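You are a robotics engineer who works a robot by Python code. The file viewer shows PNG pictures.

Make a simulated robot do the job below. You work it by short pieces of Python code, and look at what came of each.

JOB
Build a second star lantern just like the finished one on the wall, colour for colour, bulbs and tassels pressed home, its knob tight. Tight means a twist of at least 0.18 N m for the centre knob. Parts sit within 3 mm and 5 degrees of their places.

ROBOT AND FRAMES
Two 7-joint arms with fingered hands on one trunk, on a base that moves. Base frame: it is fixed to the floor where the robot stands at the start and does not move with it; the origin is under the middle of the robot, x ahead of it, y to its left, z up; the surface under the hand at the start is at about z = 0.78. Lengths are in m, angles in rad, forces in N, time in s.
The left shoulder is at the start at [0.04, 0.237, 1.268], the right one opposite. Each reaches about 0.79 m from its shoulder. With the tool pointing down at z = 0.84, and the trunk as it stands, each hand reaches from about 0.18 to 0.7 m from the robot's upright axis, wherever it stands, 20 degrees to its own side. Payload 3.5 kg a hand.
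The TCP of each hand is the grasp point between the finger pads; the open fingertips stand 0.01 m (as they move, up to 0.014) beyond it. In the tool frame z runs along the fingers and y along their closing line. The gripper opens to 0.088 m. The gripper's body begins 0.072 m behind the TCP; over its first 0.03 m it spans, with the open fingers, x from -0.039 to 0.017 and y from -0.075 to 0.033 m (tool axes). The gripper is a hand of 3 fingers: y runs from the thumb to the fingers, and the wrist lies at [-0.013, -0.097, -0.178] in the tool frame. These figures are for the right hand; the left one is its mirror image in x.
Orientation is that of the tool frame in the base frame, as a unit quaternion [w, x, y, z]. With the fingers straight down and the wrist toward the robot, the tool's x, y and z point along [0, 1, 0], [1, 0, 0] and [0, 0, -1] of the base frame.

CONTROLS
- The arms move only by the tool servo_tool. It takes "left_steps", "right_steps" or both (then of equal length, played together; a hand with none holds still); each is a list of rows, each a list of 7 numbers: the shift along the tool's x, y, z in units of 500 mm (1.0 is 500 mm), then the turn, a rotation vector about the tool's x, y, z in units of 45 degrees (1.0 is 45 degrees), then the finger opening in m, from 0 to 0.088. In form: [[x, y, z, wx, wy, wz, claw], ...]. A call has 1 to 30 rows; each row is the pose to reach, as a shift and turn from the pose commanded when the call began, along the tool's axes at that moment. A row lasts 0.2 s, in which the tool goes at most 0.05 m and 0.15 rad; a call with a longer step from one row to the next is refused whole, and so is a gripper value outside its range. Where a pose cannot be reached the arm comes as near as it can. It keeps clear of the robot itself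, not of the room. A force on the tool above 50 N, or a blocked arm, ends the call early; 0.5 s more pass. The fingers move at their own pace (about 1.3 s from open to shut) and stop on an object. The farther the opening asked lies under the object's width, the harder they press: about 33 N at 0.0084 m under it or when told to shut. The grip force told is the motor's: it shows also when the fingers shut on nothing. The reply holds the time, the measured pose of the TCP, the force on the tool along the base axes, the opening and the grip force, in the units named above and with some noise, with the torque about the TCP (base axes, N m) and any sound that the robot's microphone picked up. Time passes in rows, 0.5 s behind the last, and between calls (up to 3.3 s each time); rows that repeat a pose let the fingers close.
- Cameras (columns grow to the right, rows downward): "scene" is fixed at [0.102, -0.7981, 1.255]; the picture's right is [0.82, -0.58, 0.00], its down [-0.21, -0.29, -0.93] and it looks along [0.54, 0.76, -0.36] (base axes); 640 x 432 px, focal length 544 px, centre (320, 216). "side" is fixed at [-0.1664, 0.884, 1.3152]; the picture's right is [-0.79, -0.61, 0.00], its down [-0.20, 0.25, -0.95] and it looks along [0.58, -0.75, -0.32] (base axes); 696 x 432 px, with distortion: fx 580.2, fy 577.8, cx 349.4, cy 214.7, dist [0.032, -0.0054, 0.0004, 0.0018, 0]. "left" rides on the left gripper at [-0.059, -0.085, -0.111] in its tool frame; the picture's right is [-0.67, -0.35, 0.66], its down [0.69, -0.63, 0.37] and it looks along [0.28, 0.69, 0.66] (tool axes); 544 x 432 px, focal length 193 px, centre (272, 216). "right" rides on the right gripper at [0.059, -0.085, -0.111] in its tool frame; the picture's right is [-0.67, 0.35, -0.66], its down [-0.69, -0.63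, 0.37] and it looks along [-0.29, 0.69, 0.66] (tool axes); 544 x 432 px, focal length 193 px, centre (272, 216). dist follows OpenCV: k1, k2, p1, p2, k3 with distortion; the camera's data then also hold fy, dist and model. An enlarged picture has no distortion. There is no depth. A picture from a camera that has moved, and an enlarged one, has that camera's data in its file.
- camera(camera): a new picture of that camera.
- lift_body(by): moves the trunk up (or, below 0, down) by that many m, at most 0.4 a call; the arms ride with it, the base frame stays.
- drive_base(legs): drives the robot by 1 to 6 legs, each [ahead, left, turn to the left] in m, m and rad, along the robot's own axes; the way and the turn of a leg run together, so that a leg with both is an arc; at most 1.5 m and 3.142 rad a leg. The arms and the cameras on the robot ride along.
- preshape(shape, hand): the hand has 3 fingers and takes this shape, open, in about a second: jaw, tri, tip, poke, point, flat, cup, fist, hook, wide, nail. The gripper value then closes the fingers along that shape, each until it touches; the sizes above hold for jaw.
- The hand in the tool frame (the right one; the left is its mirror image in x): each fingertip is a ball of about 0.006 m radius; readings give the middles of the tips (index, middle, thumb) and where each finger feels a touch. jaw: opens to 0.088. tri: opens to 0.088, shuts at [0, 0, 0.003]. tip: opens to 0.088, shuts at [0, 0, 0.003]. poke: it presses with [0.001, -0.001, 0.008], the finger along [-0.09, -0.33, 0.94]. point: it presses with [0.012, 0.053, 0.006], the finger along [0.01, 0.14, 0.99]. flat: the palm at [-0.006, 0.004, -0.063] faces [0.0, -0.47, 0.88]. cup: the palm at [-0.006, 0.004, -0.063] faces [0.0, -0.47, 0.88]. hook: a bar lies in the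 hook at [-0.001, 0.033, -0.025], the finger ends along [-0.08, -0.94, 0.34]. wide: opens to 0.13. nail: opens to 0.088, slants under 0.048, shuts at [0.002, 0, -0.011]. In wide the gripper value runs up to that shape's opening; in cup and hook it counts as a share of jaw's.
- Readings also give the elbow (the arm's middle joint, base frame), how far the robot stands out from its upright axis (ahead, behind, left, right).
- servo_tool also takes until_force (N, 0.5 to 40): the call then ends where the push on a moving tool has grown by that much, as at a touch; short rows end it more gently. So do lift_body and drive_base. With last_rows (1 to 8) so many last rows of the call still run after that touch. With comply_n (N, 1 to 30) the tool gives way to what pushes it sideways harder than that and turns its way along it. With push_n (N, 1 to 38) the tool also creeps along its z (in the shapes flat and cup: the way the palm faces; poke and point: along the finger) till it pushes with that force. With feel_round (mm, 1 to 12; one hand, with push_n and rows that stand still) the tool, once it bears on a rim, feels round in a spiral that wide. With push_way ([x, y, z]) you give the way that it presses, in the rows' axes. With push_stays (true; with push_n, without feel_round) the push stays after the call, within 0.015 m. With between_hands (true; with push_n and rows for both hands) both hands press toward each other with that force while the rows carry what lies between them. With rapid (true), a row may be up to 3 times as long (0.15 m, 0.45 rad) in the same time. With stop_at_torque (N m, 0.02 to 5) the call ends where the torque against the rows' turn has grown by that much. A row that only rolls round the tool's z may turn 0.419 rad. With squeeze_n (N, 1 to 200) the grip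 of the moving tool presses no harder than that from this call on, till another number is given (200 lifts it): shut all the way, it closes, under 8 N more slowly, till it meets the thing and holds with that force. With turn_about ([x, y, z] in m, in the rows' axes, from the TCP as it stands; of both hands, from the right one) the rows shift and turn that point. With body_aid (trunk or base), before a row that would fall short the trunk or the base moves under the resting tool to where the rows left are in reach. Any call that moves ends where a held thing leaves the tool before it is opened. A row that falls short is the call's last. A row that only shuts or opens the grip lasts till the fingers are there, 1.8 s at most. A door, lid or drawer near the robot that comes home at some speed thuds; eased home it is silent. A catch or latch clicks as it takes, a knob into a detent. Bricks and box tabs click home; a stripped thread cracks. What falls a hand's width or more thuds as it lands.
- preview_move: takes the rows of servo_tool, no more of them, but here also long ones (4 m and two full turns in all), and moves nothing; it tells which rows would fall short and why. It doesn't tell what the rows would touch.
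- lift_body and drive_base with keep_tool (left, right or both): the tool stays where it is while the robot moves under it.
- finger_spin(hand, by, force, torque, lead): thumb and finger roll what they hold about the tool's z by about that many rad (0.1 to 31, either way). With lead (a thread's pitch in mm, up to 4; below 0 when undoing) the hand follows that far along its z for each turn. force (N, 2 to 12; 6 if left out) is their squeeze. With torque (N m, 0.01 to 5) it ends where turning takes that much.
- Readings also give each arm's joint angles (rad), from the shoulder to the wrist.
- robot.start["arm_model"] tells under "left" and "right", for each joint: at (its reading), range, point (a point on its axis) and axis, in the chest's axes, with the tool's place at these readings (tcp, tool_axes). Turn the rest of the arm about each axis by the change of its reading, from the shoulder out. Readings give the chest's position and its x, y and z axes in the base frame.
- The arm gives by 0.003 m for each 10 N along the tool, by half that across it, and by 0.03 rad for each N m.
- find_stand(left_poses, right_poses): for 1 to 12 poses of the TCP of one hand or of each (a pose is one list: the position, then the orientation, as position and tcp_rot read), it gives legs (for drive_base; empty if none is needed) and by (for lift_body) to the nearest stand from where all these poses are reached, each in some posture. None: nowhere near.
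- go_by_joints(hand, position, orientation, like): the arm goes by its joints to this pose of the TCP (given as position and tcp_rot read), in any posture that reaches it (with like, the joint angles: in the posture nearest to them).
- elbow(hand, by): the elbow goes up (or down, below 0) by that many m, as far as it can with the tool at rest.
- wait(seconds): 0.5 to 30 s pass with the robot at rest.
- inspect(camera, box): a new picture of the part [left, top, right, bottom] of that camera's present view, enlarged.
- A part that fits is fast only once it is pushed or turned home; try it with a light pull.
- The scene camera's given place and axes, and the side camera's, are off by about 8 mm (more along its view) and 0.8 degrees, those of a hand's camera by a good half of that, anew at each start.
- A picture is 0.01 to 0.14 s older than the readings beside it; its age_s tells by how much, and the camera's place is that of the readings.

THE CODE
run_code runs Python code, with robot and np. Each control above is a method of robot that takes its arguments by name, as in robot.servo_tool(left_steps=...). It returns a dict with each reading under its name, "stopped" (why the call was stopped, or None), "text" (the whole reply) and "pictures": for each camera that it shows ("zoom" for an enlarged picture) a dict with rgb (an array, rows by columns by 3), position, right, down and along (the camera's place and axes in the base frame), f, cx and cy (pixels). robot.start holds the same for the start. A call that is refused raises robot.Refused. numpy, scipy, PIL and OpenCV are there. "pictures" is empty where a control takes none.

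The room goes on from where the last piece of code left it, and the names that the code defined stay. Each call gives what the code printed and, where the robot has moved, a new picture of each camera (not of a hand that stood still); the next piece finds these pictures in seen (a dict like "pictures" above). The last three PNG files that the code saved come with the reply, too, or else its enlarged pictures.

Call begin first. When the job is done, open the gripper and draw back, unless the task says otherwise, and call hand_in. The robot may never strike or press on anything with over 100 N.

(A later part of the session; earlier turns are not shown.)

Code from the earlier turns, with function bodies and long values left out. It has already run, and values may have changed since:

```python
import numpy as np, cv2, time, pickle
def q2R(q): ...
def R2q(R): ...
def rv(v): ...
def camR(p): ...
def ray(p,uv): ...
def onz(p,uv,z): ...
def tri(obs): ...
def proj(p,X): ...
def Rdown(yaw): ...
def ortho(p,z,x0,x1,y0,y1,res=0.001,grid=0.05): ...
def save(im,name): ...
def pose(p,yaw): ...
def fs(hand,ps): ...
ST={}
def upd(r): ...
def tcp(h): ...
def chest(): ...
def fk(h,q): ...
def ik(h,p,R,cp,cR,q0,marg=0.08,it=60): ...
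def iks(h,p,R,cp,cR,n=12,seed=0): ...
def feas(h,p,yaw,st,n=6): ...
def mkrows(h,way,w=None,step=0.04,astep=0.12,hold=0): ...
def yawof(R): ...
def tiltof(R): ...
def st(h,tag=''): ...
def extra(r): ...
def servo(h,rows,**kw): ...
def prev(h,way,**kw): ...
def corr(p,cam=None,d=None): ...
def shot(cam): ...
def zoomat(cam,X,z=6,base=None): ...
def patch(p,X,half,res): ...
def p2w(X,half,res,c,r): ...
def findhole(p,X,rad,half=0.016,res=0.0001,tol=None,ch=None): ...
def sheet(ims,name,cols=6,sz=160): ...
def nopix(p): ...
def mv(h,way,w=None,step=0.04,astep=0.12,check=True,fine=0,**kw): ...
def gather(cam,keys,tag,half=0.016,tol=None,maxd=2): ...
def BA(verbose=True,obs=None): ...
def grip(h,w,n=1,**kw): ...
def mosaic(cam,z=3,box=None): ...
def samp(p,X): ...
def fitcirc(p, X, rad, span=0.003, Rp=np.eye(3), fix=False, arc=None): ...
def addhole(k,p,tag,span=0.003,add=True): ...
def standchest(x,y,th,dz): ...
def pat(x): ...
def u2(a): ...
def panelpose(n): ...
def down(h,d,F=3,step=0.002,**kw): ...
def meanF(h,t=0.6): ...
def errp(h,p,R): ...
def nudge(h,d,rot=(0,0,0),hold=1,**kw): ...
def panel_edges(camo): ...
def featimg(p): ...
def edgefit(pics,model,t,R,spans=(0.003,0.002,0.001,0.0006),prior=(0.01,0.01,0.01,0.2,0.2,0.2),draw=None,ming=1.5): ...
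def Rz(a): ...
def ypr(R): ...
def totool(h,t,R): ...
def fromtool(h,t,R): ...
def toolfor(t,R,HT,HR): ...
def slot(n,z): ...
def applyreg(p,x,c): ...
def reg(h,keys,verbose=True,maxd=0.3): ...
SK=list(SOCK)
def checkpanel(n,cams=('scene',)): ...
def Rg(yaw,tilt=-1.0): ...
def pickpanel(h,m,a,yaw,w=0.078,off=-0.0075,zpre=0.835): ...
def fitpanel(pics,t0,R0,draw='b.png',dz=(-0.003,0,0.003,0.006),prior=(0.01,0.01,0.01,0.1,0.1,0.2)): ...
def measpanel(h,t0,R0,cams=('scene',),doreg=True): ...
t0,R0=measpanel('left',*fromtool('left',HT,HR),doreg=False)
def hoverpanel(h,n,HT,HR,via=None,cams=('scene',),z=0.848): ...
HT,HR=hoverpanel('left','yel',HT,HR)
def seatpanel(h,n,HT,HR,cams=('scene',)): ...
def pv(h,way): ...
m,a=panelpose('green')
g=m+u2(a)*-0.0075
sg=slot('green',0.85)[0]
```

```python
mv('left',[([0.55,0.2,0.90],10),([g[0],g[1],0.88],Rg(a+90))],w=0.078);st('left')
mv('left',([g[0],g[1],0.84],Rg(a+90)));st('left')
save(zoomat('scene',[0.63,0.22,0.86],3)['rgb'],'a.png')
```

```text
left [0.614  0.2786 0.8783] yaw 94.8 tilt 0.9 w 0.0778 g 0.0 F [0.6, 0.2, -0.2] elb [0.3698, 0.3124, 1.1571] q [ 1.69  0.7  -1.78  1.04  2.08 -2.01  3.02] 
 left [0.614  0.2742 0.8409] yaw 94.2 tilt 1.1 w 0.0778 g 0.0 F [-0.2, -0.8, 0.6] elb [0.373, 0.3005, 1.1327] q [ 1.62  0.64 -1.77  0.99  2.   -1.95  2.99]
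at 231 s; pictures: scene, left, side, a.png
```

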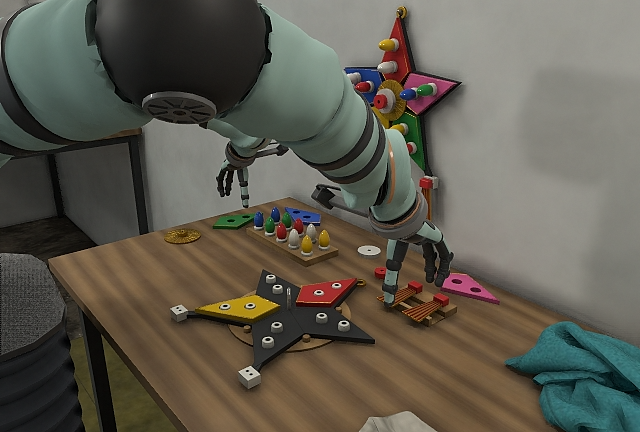

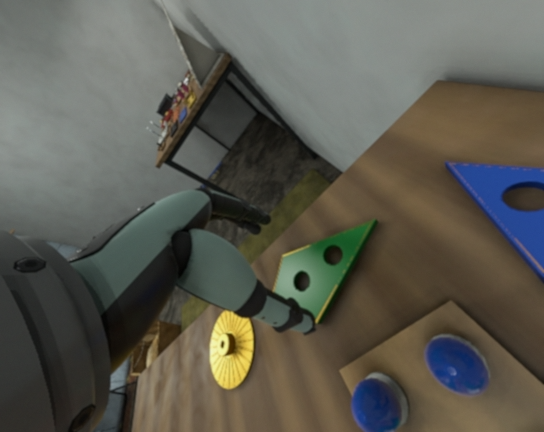

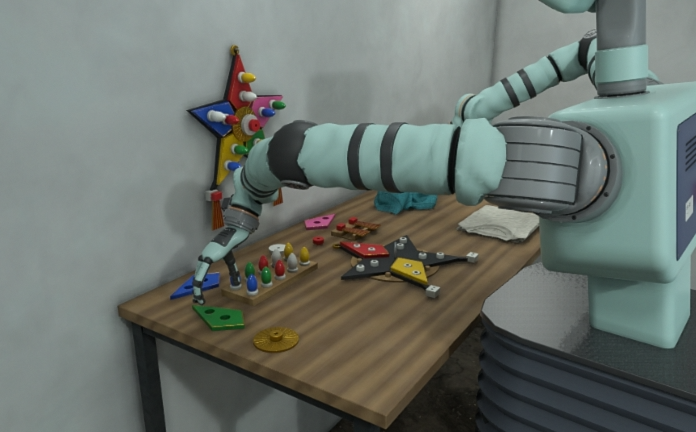

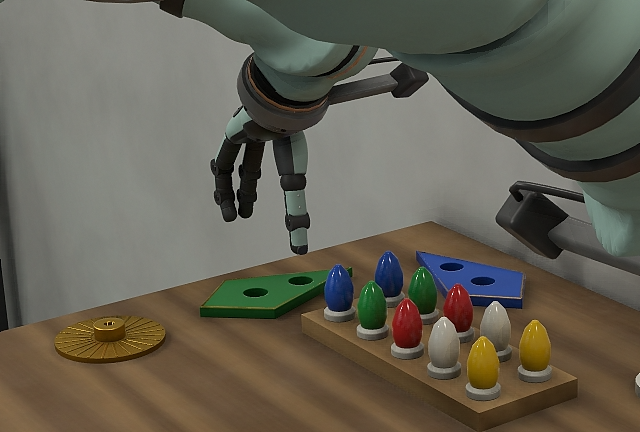

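```python
HT,HR=pickpanel('left',m,a,a+90)
t0,R0=measpanel('left',*fromtool('left',HT,HR),cams=('side',),doreg=False)
HT,HR=totool('left',t0,R0);print(HT)
```

```text
seen [0.6201 0.2768 0.7865] [4.67 0.17 0.03] 93.0 149 exp [0.6208 0.2769 0.7877] 4.44468845111939
   > stopped in row 8 (left hand): the force on the tool changed by as much as was asked; the commanded pose now lies on the row's line, as far along as the tool got
touch left [0.6123 0.276  0.7903] yaw 94.7 tilt 1.0 w 0.0778 g 0.1 F [0.5, 0.7, 2.8] elb [0.373, 0.2885, 1.0912] q [ 1.52  0.56 -1.77  0.86  1.92 -1.85  2.94] STOP stopped in row 8 (left hand): the force on the tool changed by as much as was asked; the commanded pose now lies on the row's line, as far along as the tool got
[None, [0.0101, 0.0469, 0.0085], [-0.0006, -0.0459, 0.0083]] [0.62, -0.07, 3.01]
shut left [0.6125 0.2742 0.7904] yaw 94.7 tilt 0.8 w 0.0593 g 9.6 F [-0.7, -2.4, 7.3] elb [0.3729, 0.2896, 1.0933] q [ 1.52  0.56 -1.76  0.86  1.92 -1.84  2.93] 
[[-0.0061, 0.026, 0.0036], [0.0089, 0.0318, 0.005], [0.0008, -0.0381, 0.0061]]
lift left [0.6113 0.2754 0.7997] yaw 94.8 tilt 1.2 w 0.0581 g 10.0 F [-0.1, -0.2, -0.3] elb [0.3702, 0.2952, 1.1016] q [ 1.54  0.58 -1.77  0.9   1.93 -1.88  2.96] 
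[[-0.0058, 0.0264, 0.0036], [0.0089, 0.031, 0.0024], [0.001, -0.034, 0.0032]]
panel [0.6189 0.275  0.7974] [ 6.4  -0.57  1.51] 151.0 276
[-0.0075 -0.0011  0.0023]
at 242 s; pictures: scene, left, side, a.png, b.png
```

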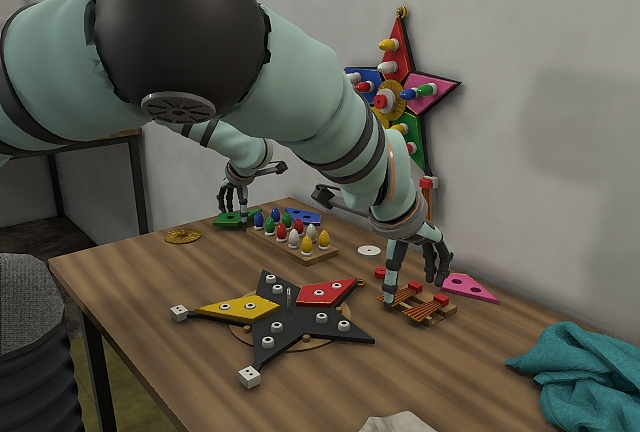

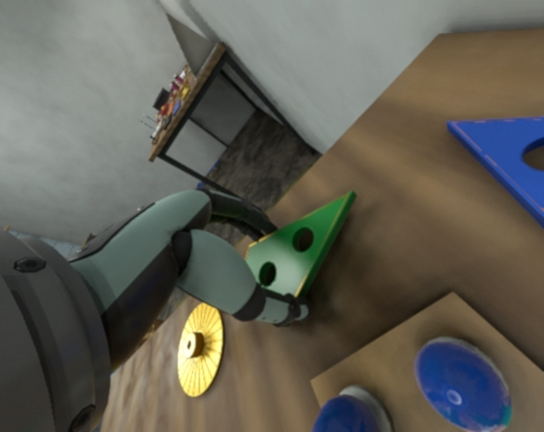

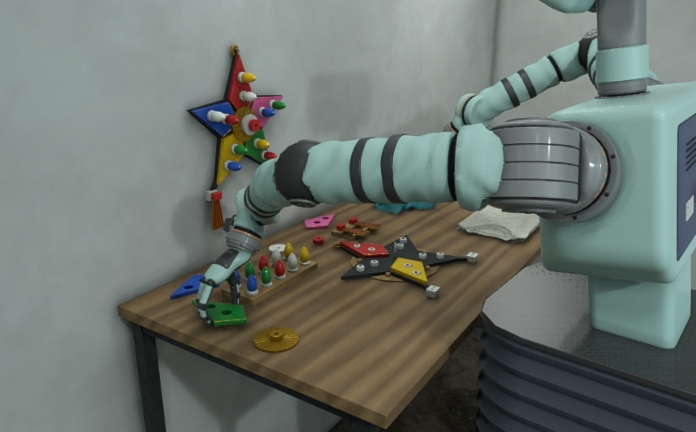

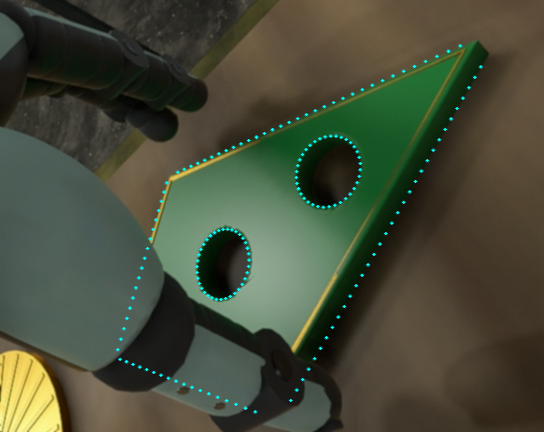

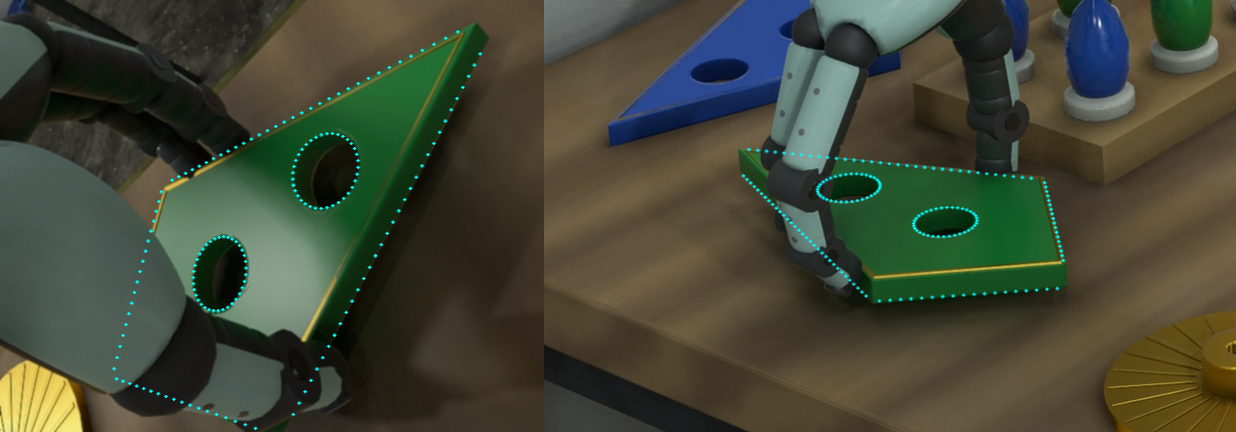

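```python
via=[([0.52,0.25,0.852],Rg(80)),([0.46,0.10,0.852],Rg(20)),([0.43,-0.08,0.852],Rg(-30))]
HT,HR=hoverpanel('left','green',HT,HR,via=via)
```

```text
left [ 0.4493 -0.1851  0.8196] yaw -50.5 tilt 0.7 w 0.0549 g 10.2 F [-0.5, -0.4, 0.3] elb [0.359, 0.1213, 1.1731] q [ 1.94  0.11 -1.97  1.42  1.16 -0.61  1.52] 
reg ['redi', 'redo', 'yeli', 'bluei'] [-0.39 -0.42  0.69] [ 0.01 -0.05 -0.06]
panel [ 0.4426 -0.1872  0.8188] [-138.96   -3.54   -0.45] 153.0 300
slot [ 0.4418 -0.1895  0.8185] [-139.09    0.      0.  ]
 left [ 0.4488 -0.188   0.8144] yaw -50.6 tilt 4.0 w 0.0549 g 9.9 F [0.3, 1.1, -0.8] elb [0.3581, 0.1137, 1.1725] q [ 1.95  0.07 -1.97  1.41  1.14 -0.67  1.55] 
reg ['redi', 'redo', 'yeli', 'bluei'] [-1.16  0.09 -1.02] [-0.05 -0.    0.09]
panel [ 0.4414 -0.1902  0.8127] [-138.92   -0.17   -1.86] 197.0 295
at 256 s; pictures: scene, left, side, b.png
```

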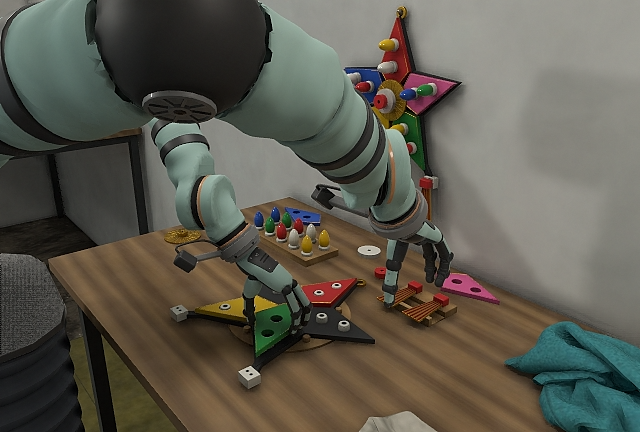

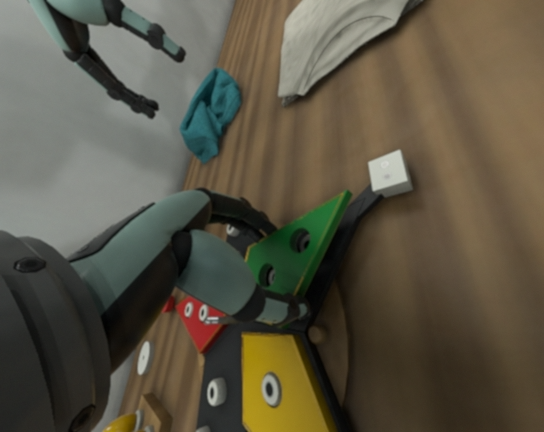

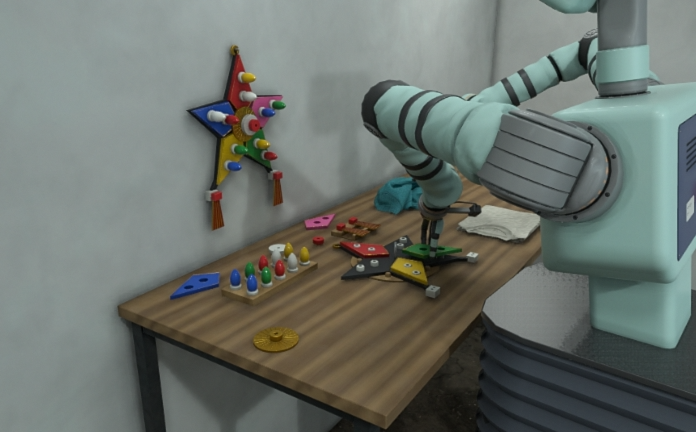

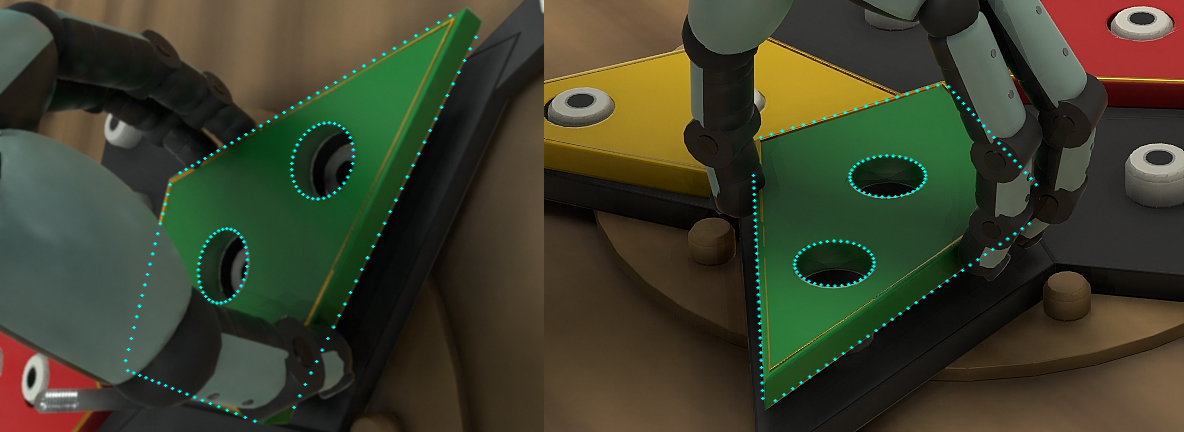

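```python
if seatpanel('left','green',HT,HR):
    mv('left',([0.50,0.12,0.92],-20));st('left')
    save(np.hstack(checkpanel('green')),'a.png')
```

```text
> stopped in row 16 (left hand): the force on the tool changed by as much as was asked; the commanded pose now lies on the row's line, as far along as the tool got
[0.   0.13 0.79]
 left [ 0.4478 -0.1867  0.8016] yaw -50.7 tilt 4.3 w 0.0555 g 10.1 F [-0.5, -0.9, 1.4] elb [0.36, 0.1216, 1.1558] q [ 1.89  0.08 -1.96  1.42  1.02 -0.69  1.62] 
reg ['greeni', 'greeno', 'yeli'] [-1.16  0.05 -1.64] [-0.   -0.01 -0.02]
panel [ 0.4419 -0.1883  0.7995] [-139.25   -0.27    0.98] 174.0 304
 left [0.501  0.1209 0.9174] yaw -20.3 tilt 0.3 w 0.073 g 0.0 F [-0.2, 0.1, -0.2] elb [0.3188, 0.3759, 1.2731] q [ 2.07  1.03 -2.11  2.09  1.06 -0.78  1.78] 
scene greeni socket off [0.16 0.07 0.  ]
scene greeno socket off [0.13 0.02 0.  ]
at 265 s; pictures: scene, left, side, b.png, a.png
```

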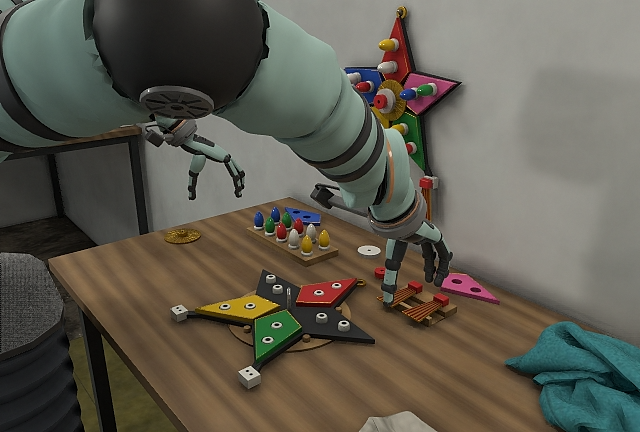

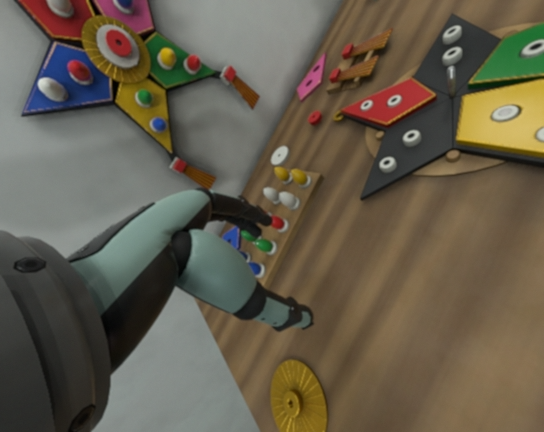

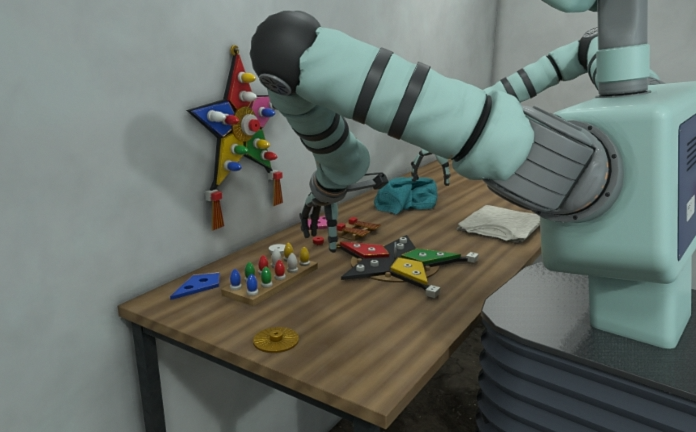

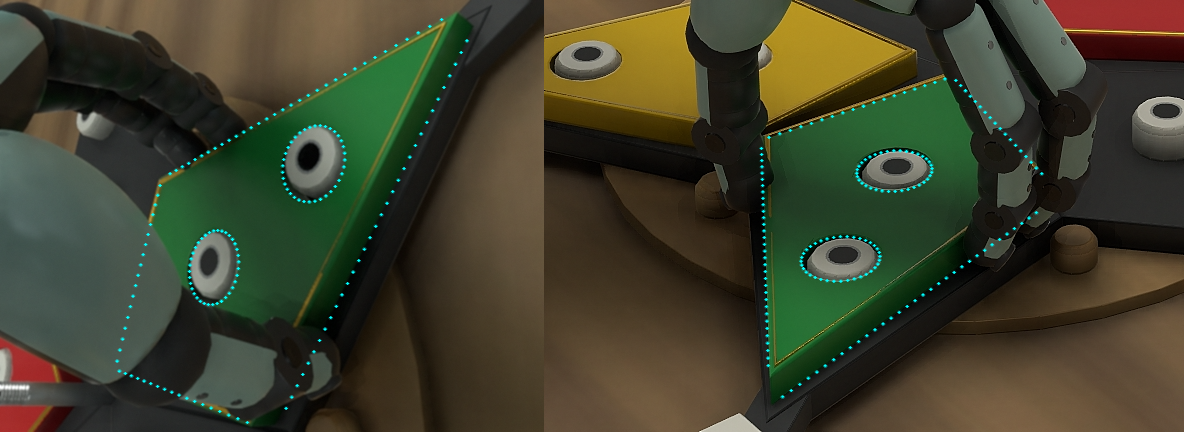

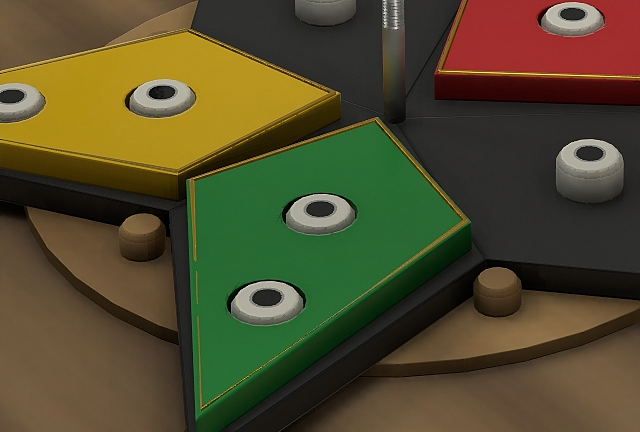

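```python
ps=zoomat('scene',[0.655,0.10,0.81],5);pd=zoomat('side',[0.655,0.10,0.81],6)
save(cv2.resize(ps['rgb'],None,fx=2,fy=2,interpolation=cv2.INTER_CUBIC),'a.png');save(cv2.resize(pd['rgb'],None,fx=2,fy=2,interpolation=cv2.INTER_CUBIC),'b.png')
def ext(h,p,yaw,stn):
    cp,cR=standchest(*stn);sh=cp+cR@np.array([0.05,0.238 if h=='left' else -0.24,0.006]);w=np.array(p)+Rdown(np.radians(yaw))@np.array([0.013 if h=='left' else -0.013,-0.097,-0.178]);return round(float(np.linalg.norm(w-sh)),3)
print('now',ext('left',[0.6123,0.276,0.79],94.7,(0,0,0,-0.123)),ext('right',[0.583,-0.13,0.80],-84,(0,0,0,-0.123)))
for dz in(-0.123,-0.18,-0.24):
  for th in(0,0.2,0.35,0.5):
    print(dz,th,'blue',ext('left',[0.757,0.211,0.79],5,(0,0,-th,dz)),ext('left',[0.757,0.211,0.87],5,(0,0,-th,dz)),'pink',ext('right',[0.81,-0.23,0.79],5,(0,0,th,dz)),ext('right',[0.81,-0.23,0.85],5,(0,0,th,dz)),'white',ext('right',[0.762,-0.025,0.79],20,(0,0,th,dz)),ext('left',[0.762,-0.025,0.79],-20,(0,0,-th,dz)))
```

```text
now 0.567 0.553
-0.123 0 blue 0.614 0.598 pink 0.667 0.655 white 0.65 0.667
-0.123 0.2 blue 0.569 0.551 pink 0.624 0.611 white 0.604 0.619
-0.123 0.35 blue 0.538 0.519 pink 0.596 0.582 white 0.57 0.583
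-0.123 0.5 blue 0.512 0.492 pink 0.572 0.557 white 0.539 0.55
-0.18 0 blue 0.585 0.576 pink 0.639 0.632 white 0.622 0.64
-0.18 0.2 blue 0.539 0.529 pink 0.595 0.588 white 0.574 0.59
-0.18 0.35 blue 0.508 0.498 pink 0.567 0.559 white 0.54 0.553
-0.18 0.5 blue 0.482 0.472 pink 0.545 0.536 white 0.509 0.519
-0.24 0 blue 0.56 0.56 pink 0.615 0.614 white 0.599 0.617
-0.24 0.2 blue 0.514 0.513 pink 0.571 0.57 white 0.549 0.565
-0.24 0.35 blue 0.483 0.483 pink 0.544 0.543 white 0.514 0.528
-0.24 0.5 blue 0.459 0.459 pink 0.523 0.522 white 0.483 0.493
at 265 s; pictures: a.png, b.png
```

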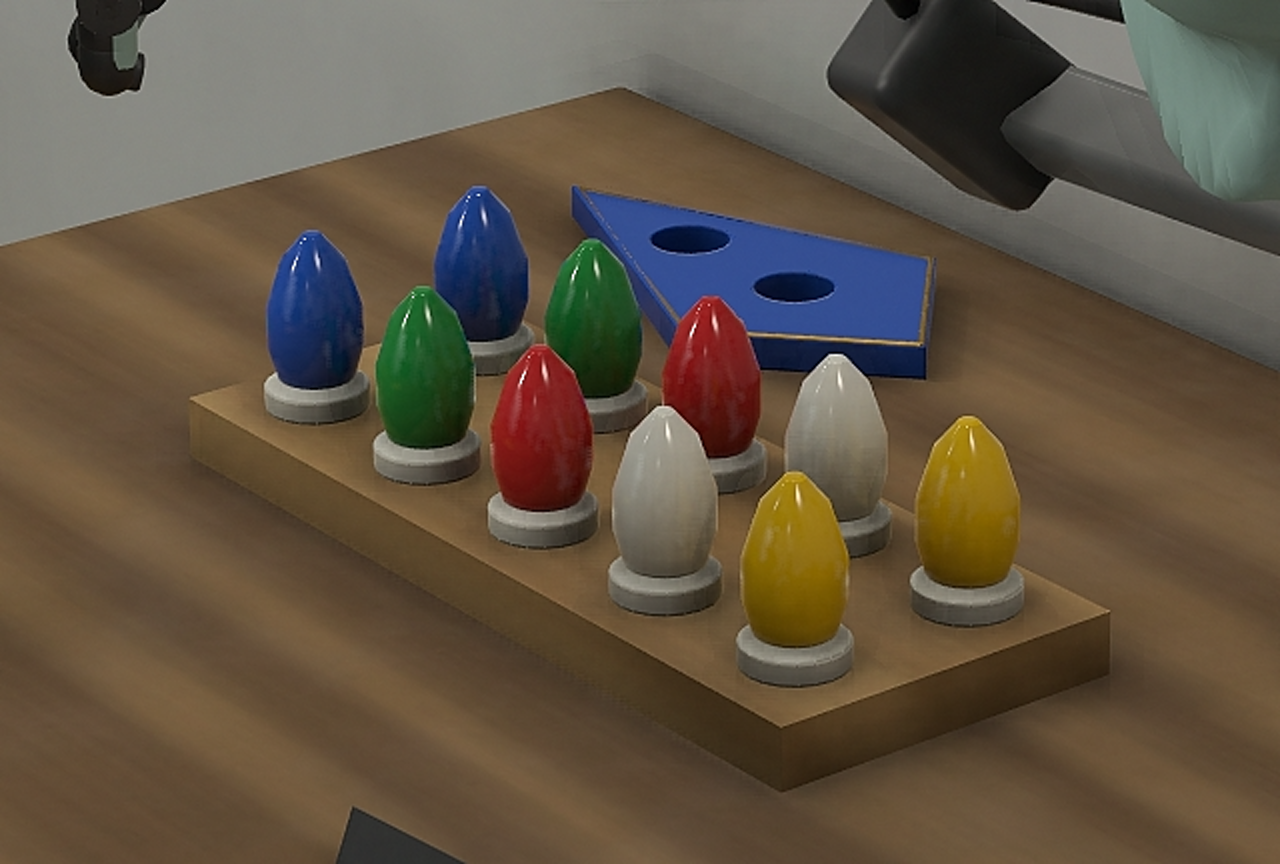

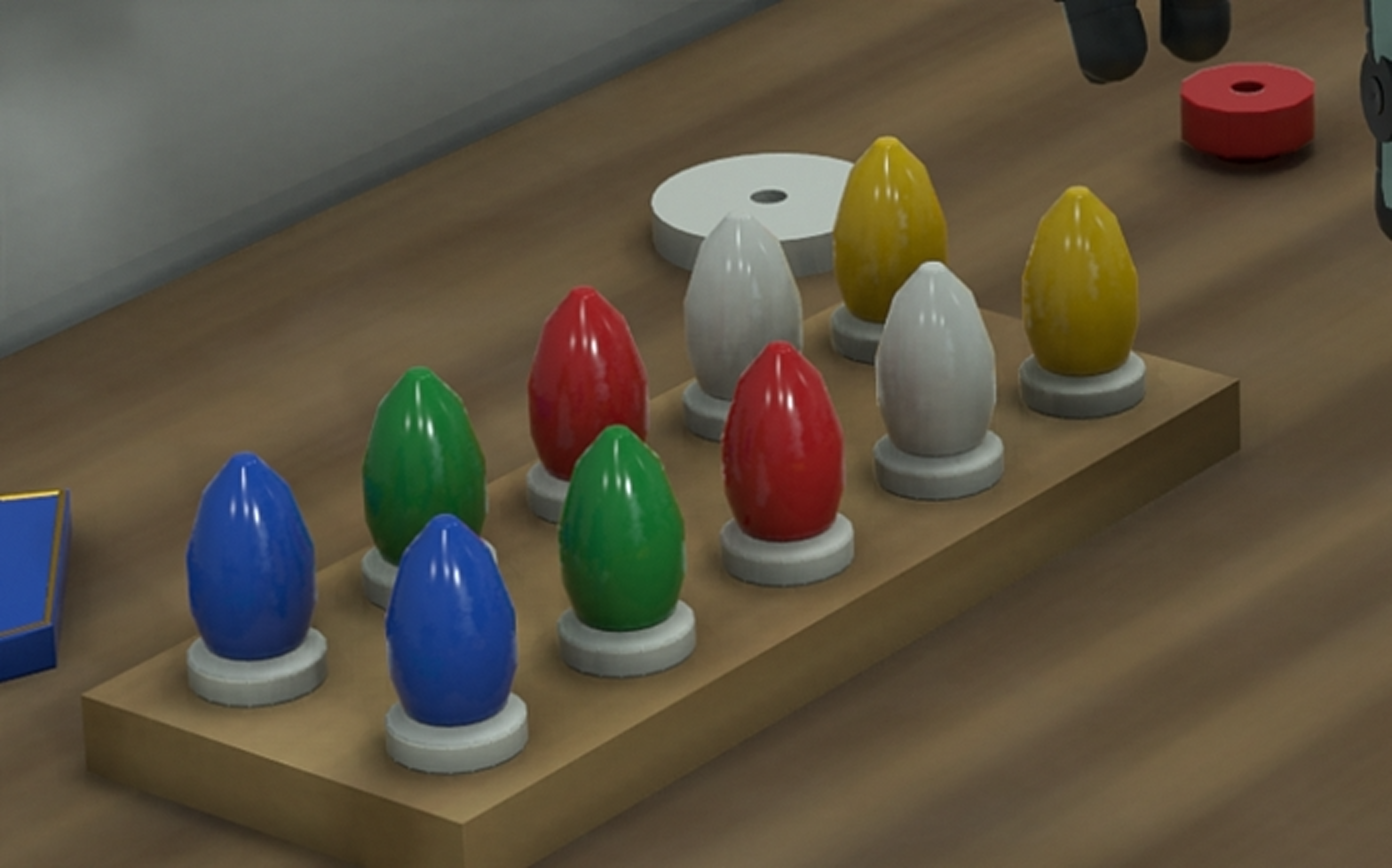

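```python
TS={'blueN':((312,233),(446,517)),'greenN':((422,289),(617,428)),'redN':((540,347),(780,344)),'whiteN':((664,409),(932,264)),'yellowN':((794,474),(1076,189)),
'blueF':((479,189),(245,456)),'greenF':((591,241),(419,369)),'redF':((711,299),(583,289)),'whiteF':((836,357),(738,215)),'yellowF':((968,419),(887,139))}
BULB={}
for k,(u,v) in TS.items():
    X,e=tri([(ps,np.array(u)/2),(pd,np.array(v)/2)]);BULB[k]=X;print(k,X,round(e[0]*1000,2))
print(tri([(ps,np.array((782,727))/2),(pd,np.array((1240,380))/2)]),tri([(ps,np.array((782,792))/2),(pd,np.array((1240,448))/2)]),tri([(ps,np.array((190,399))/2),(pd,np.array((466,823))/2)]))
X=BULB['yellowN'];
for z in(0.7935,0.7985): print(z,fitcirc(ps,np.r_[X[:2],z],0.011,0.002,arc=(160,330)))
print(np.linalg.norm(X-ps['position'])/ps['f']/2*np.array([108,117]), (X-ps['position'])@ps['along']/ps['f']/2*np.array([108,117]))
```

```text
blueN [0.6249 0.1849 0.8339] 0.01
greenN [0.6284 0.1432 0.8338] 0.1
redN [0.632  0.1012 0.8338] 0.05
whiteN [0.6358 0.0594 0.8337] 0.03
yellowN [0.6395 0.0178 0.8337] 0.05
blueF [0.6687 0.1887 0.8337] 0.01
greenF [0.6722 0.147  0.834 ] 0.01
redF [0.6761 0.105  0.8335] 0.1
whiteF [0.6797 0.0635 0.8333] 0.17
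yellowF [0.6831 0.0213 0.8337] 0.02
(array([ 0.6213, -0.0051,  0.7933]), [0.00016657421888410996, 0.00016657421888408567]) (array([ 0.6214, -0.005 ,  0.7796]), [1.1165288446219384e-05, 1.1165288446234789e-05]) (array([0.6032, 0.2037, 0.7935]), [7.403074474888411e-05, 7.403074474885848e-05])
0.7935 (array([0.6391, 0.0172, 0.7935]), np.float64(0.011318240474520087), 1.0)
0.7985 (array([0.639 , 0.0164, 0.7985]), np.float64(0.011214348654807983), 0.8333333333333334)
[0.021  0.0227] [0.0209 0.0227]
at 265 s; pictures: none, as the robot has not moved
```

```python
mv('left',([0.50,0.15,0.97],0));mv('right',([0.56,-0.30,0.98],10))
r=upd(robot.lift_body(by=-0.06));extra(r)
r=upd(robot.drive_base(legs=[[0,0,-0.2]]));extra(r)
st('left');st('right');print(ST['robot x, y, heading'],ST['chest position'],ST['trunk travel left (down, up)'])
```

```text
left [0.5213 0.0476 0.9109] yaw -11.4 tilt 0.3 w 0.073 g 0.0 F [-0.3, -0.5, 0.3] elb [0.3988, 0.3534, 1.1746] q [ 1.97  1.24 -1.66  2.26  1.46 -1.44  2.02] 
 right [ 0.4876 -0.4054  0.9192] yaw -1.5 tilt 0.3 w 0.0714 g 0.1 F [0.2, -0.9, 0.4] elb [0.1287, -0.5353, 1.1316] q [ 1.53  1.58 -1.27  1.98  1.6  -1.07  1.03] 
[-0.0022, 0.0012, -0.201] [0.0444, -0.0109, 1.0707] [-0.153, 0.302]
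at 270 s; pictures: scene, right, left, side
```

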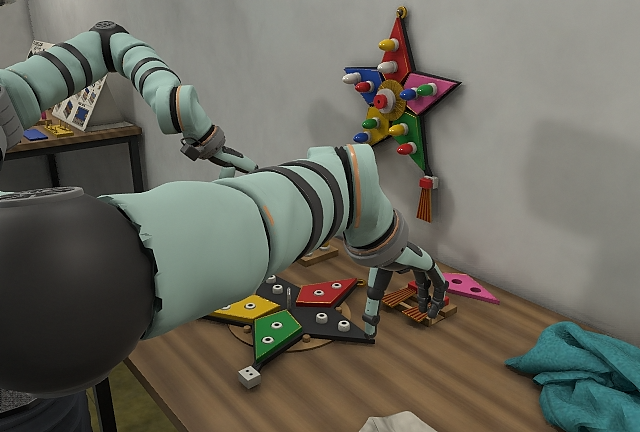

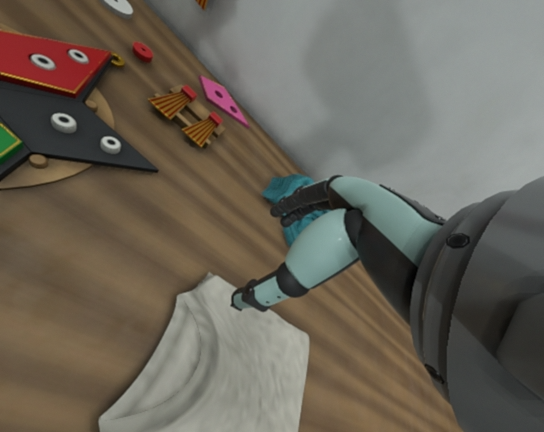

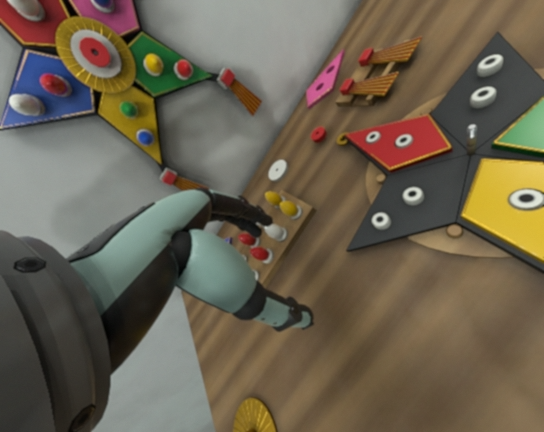

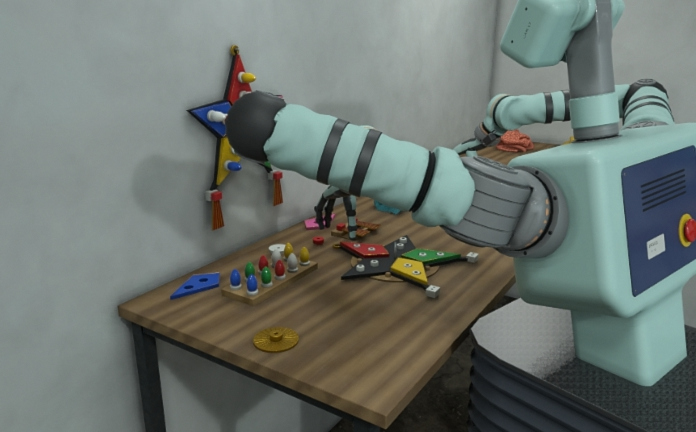

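```python
f=reg('left',SK)
m,a=panelpose('blue');g=m+u2(a)*-0.0075;print(m,a)
mv('left',[([0.62,0.18,0.90],5),([g[0],g[1],0.875],Rg(a-90))],w=0.076);upd(robot.wait(seconds=0.5));st('left')
p=zoomat('left',m,3);t,R,n1,n2=edgefit([p],panel_edges,np.r_[m[:2],0.7872],Rz(a),prior=(0.01,0.01,0.0002,0.002,0.002,0.2),draw='a.png');print(t,ypr(R),n1,n2)
pv('left',[([g[0],g[1],0.785],a-90)])
```

```text
reg ['redi', 'yeli', 'bluei', 'blueo'] [0.85 0.84 0.21] [ 0.04 -0.05 -0.03]
[0.7567 0.2185 0.7876] 95.1684222932844
 left [0.7556 0.2121 0.873 ] yaw 5.1 tilt 0.9 w 0.0763 g 0.1 F [0.4, -1.1, -0.4] elb [0.41, 0.3572, 1.1179] q [ 1.71  1.19 -1.62  1.31  1.52 -1.01  1.26] 
[0.7567 0.2192 0.7868] [94.96 -0.02  0.03] 96.0 164
1 every row is in reach
at 273 s; pictures: scene, left, side, a.png
```

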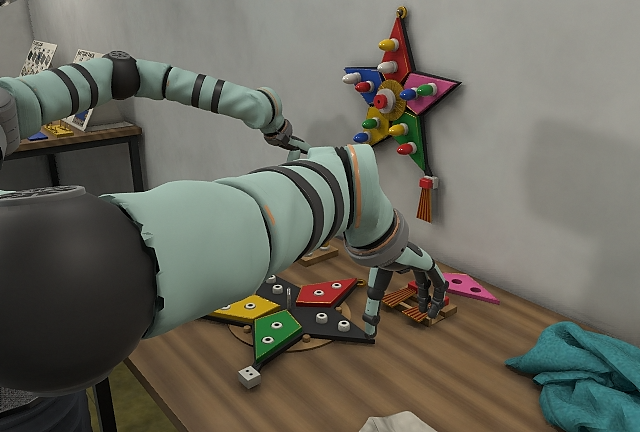

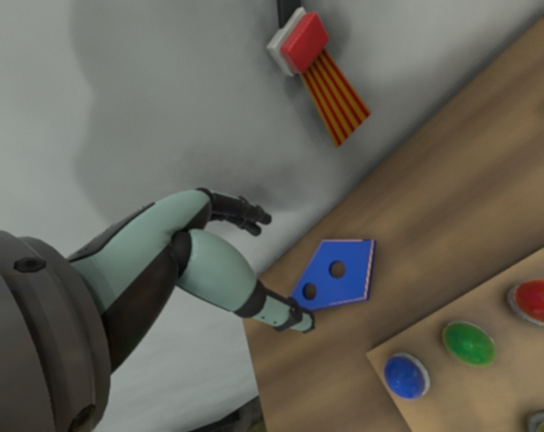

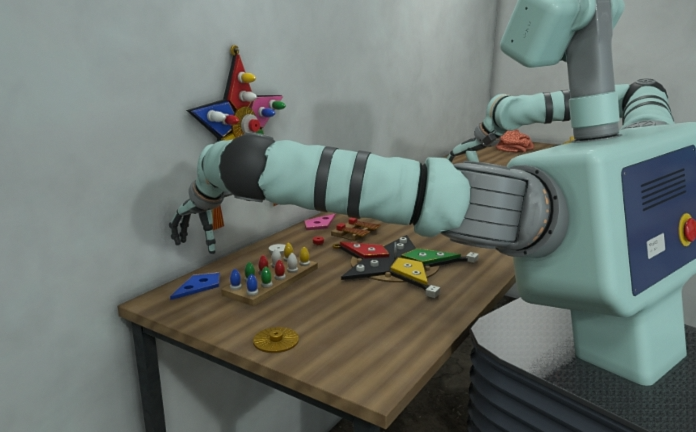

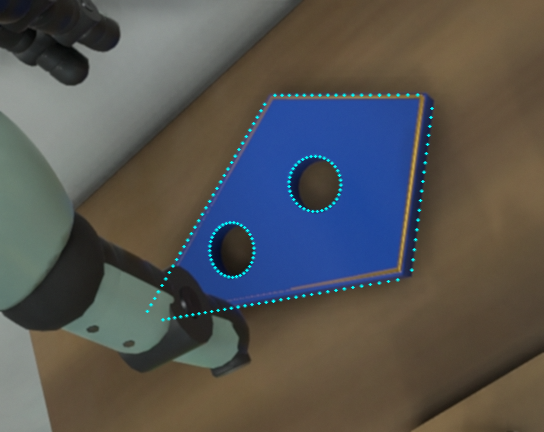

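```python
mv('left',([g[0],g[1],0.81],Rg(a-90)),step=0.012,until_force=3);st('left')
save(zoomat('side',[0.72,0.21,0.85],4)['rgb'],'a.png')
```

```text
left [0.7577 0.2074 0.8113] yaw 5.1 tilt 0.9 w 0.0763 g 0.0 F [0.4, 1.1, 1.2] elb [0.4182, 0.3462, 1.0886] q [ 1.63  1.12 -1.66  1.24  1.41 -0.89  1.31]
at 277 s; pictures: scene, left, side, a.png
```

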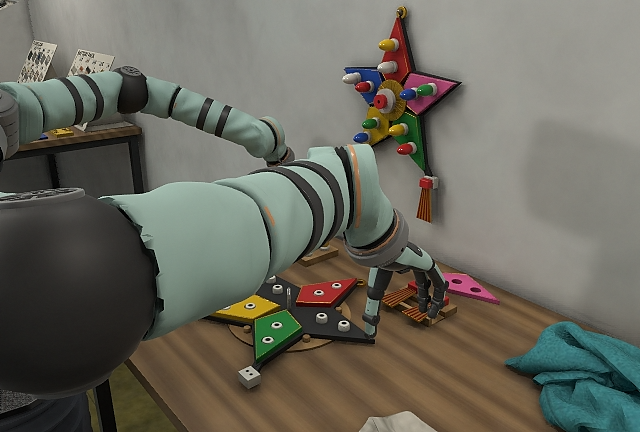

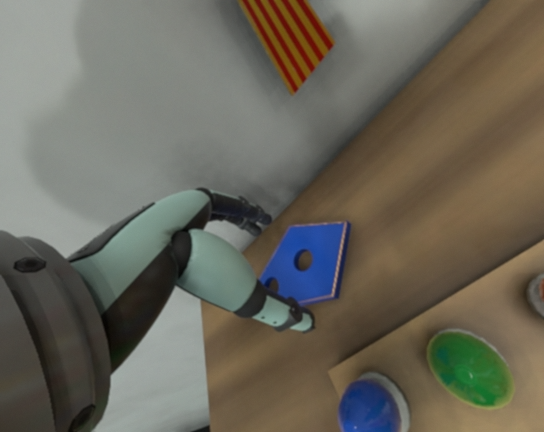

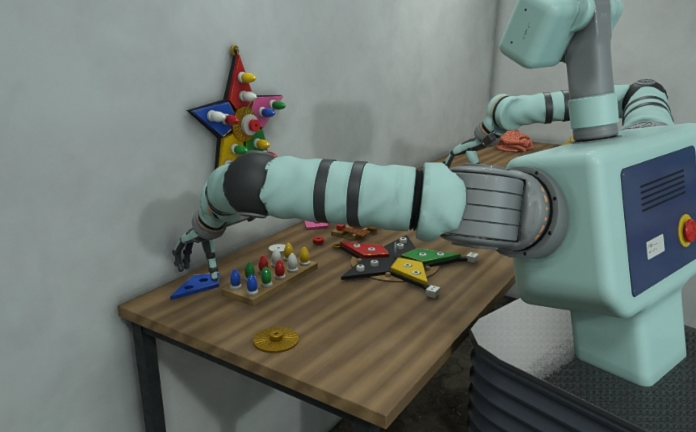

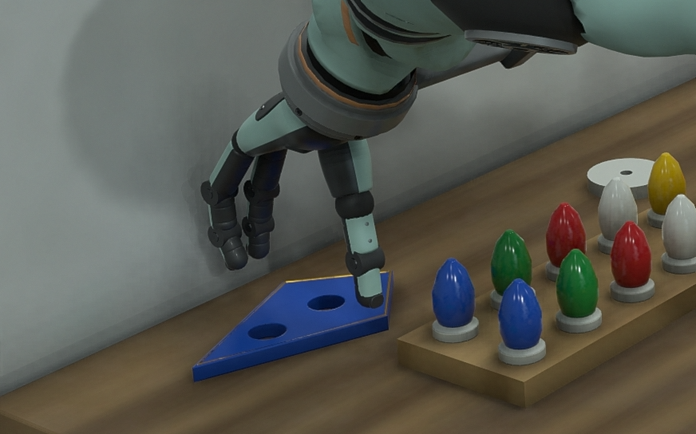

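```python
HT,HR=pickpanel('left',m,a,a-90,w=0.076,zpre=0.808)
t0,R0=measpanel('left',*fromtool('left',HT,HR),cams=('side',),doreg=False)
HT,HR=totool('left',t0,R0);print(HT)
```

```text
seen [0.7567 0.2166 0.7874] [95.06 -0.18  0.  ] 101.0 132 exp [0.7567 0.2185 0.7876] 95.1684222932844
   > stopped in row 10 (left hand): the force on the tool changed by as much as was asked; the commanded pose now lies on the row's line, as far along as the tool got
touch left [0.7564 0.2077 0.7887] yaw 4.9 tilt 1.0 w 0.0763 g 0.0 F [0.1, -0.1, 0.5] elb [0.4201, 0.3428, 1.0789] q [ 1.59  1.1  -1.66  1.22  1.36 -0.84  1.32] STOP stopped in row 10 (left hand): the force on the tool changed by as much as was asked; the commanded pose now lies on the row's line, as far along as the tool got
[None, [0.0097, 0.0457, 0.0098], [-0.0021, -0.0483, 0.0076]] [-0.02, 0.67, 3.45]
shut left [0.756  0.208  0.7909] yaw 4.8 tilt 0.7 w 0.0611 g 10.2 F [-2.4, -1.0, 6.1] elb [0.4205, 0.3421, 1.0761] q [ 1.59  1.09 -1.66  1.22  1.38 -0.85  1.31] 
[[-0.0094, 0.0315, 0.0043], [0.0087, 0.0285, 0.0062], [-0.0018, -0.0389, 0.0065]]
lift left [0.7575 0.2094 0.7978] yaw 4.8 tilt 1.1 w 0.0564 g 10.0 F [-0.9, 0.5, 0.2] elb [0.4154, 0.35, 1.0814] q [ 1.6   1.11 -1.66  1.24  1.38 -0.86  1.32] 
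[[-0.0087, 0.0331, 0.0032], [0.0067, 0.0283, 0.003], [-0.0015, -0.0317, 0.0019]]
panel [0.7546 0.2186 0.7966] [92.37  0.81  0.84] 112.0 282
[ 0.0094 -0.0022  0.0012]
at 287 s; pictures: scene, left, side, a.png, b.png
```

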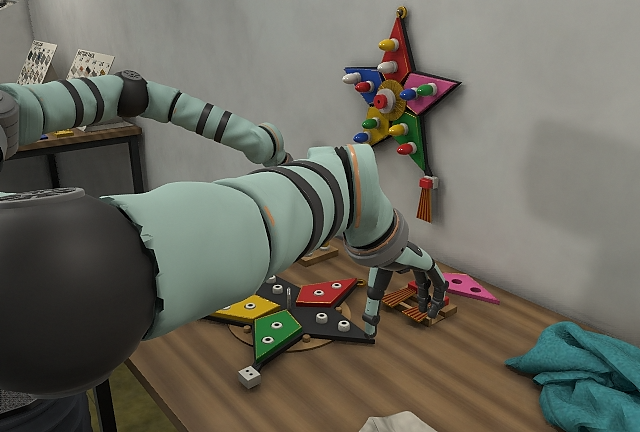

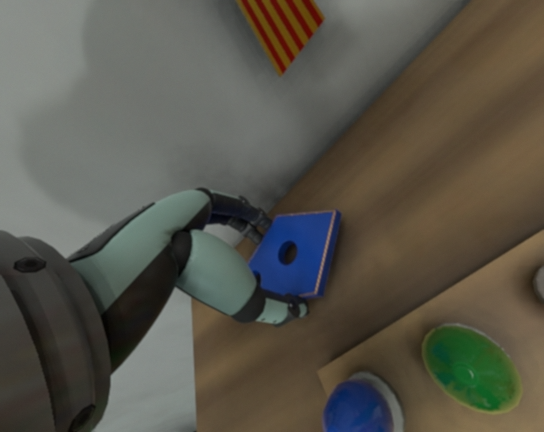

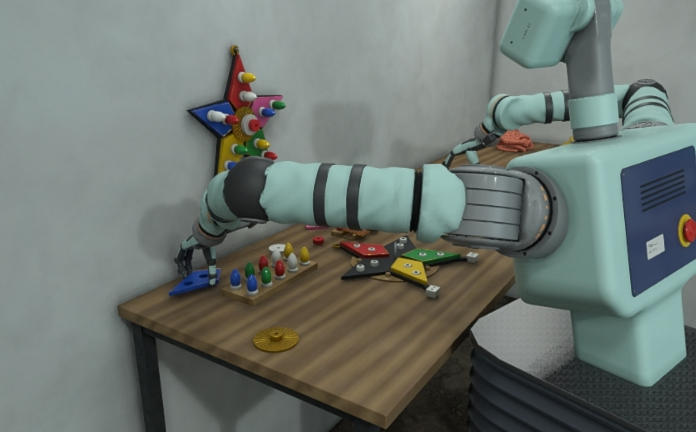

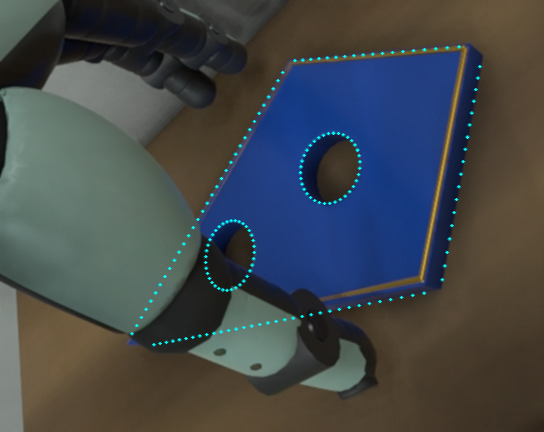

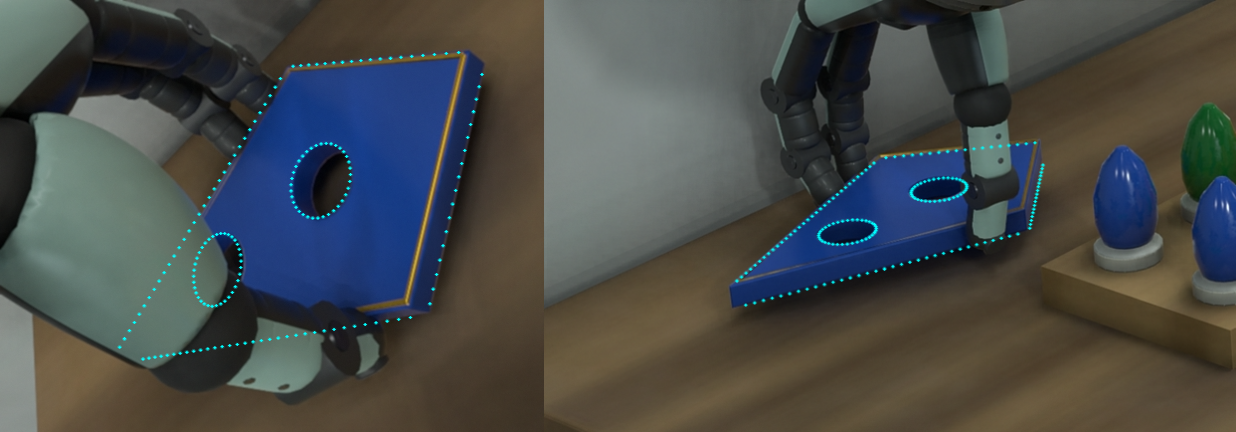

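```python
via=[([0.735,0.24,0.862],Rg(5)),([0.54,0.23,0.862],Rg(-5))]
HT,HR=hoverpanel('left','blue',HT,HR,via=via,cams=('side',),z=0.86)
```

```text
left [ 0.5225 -0.0673  0.8192] yaw -10.6 tilt 2.3 w 0.0558 g 10.2 F [-0.1, 0.2, -0.7] elb [0.4507, 0.2311, 1.0974] q [ 1.78  0.75 -1.64  1.97  1.28 -1.59  2.29] 
reg ['redi', 'redo', 'pinki', 'pinko', 'greeni', 'yeli', 'yelo'] [-0.39  0.47 -0.2 ] [-0.03 -0.03 -0.01]
panel [ 0.5245 -0.0594  0.8185] [76.63 -0.55  0.19] 160.0 287
slot [ 0.5225 -0.0557  0.8185] [76.91  0.    0.  ]
 left [ 0.5211 -0.063   0.8151] yaw -10.6 tilt 2.3 w 0.0567 g 9.9 F [-0.3, 0.5, 0.4] elb [0.4508, 0.2366, 1.0929] q [ 1.77  0.76 -1.64  1.99  1.25 -1.59  2.31] 
reg ['redi', 'redo', 'pinki', 'pinko', 'greeni', 'yeli', 'yelo'] [-0.22 -0.34 -0.05] [-0.01 -0.04 -0.01]
panel [ 0.5224 -0.0552  0.8126] [76.   -0.25 -0.56] 134.0 289
at 297 s; pictures: scene, left, side, b.png
```

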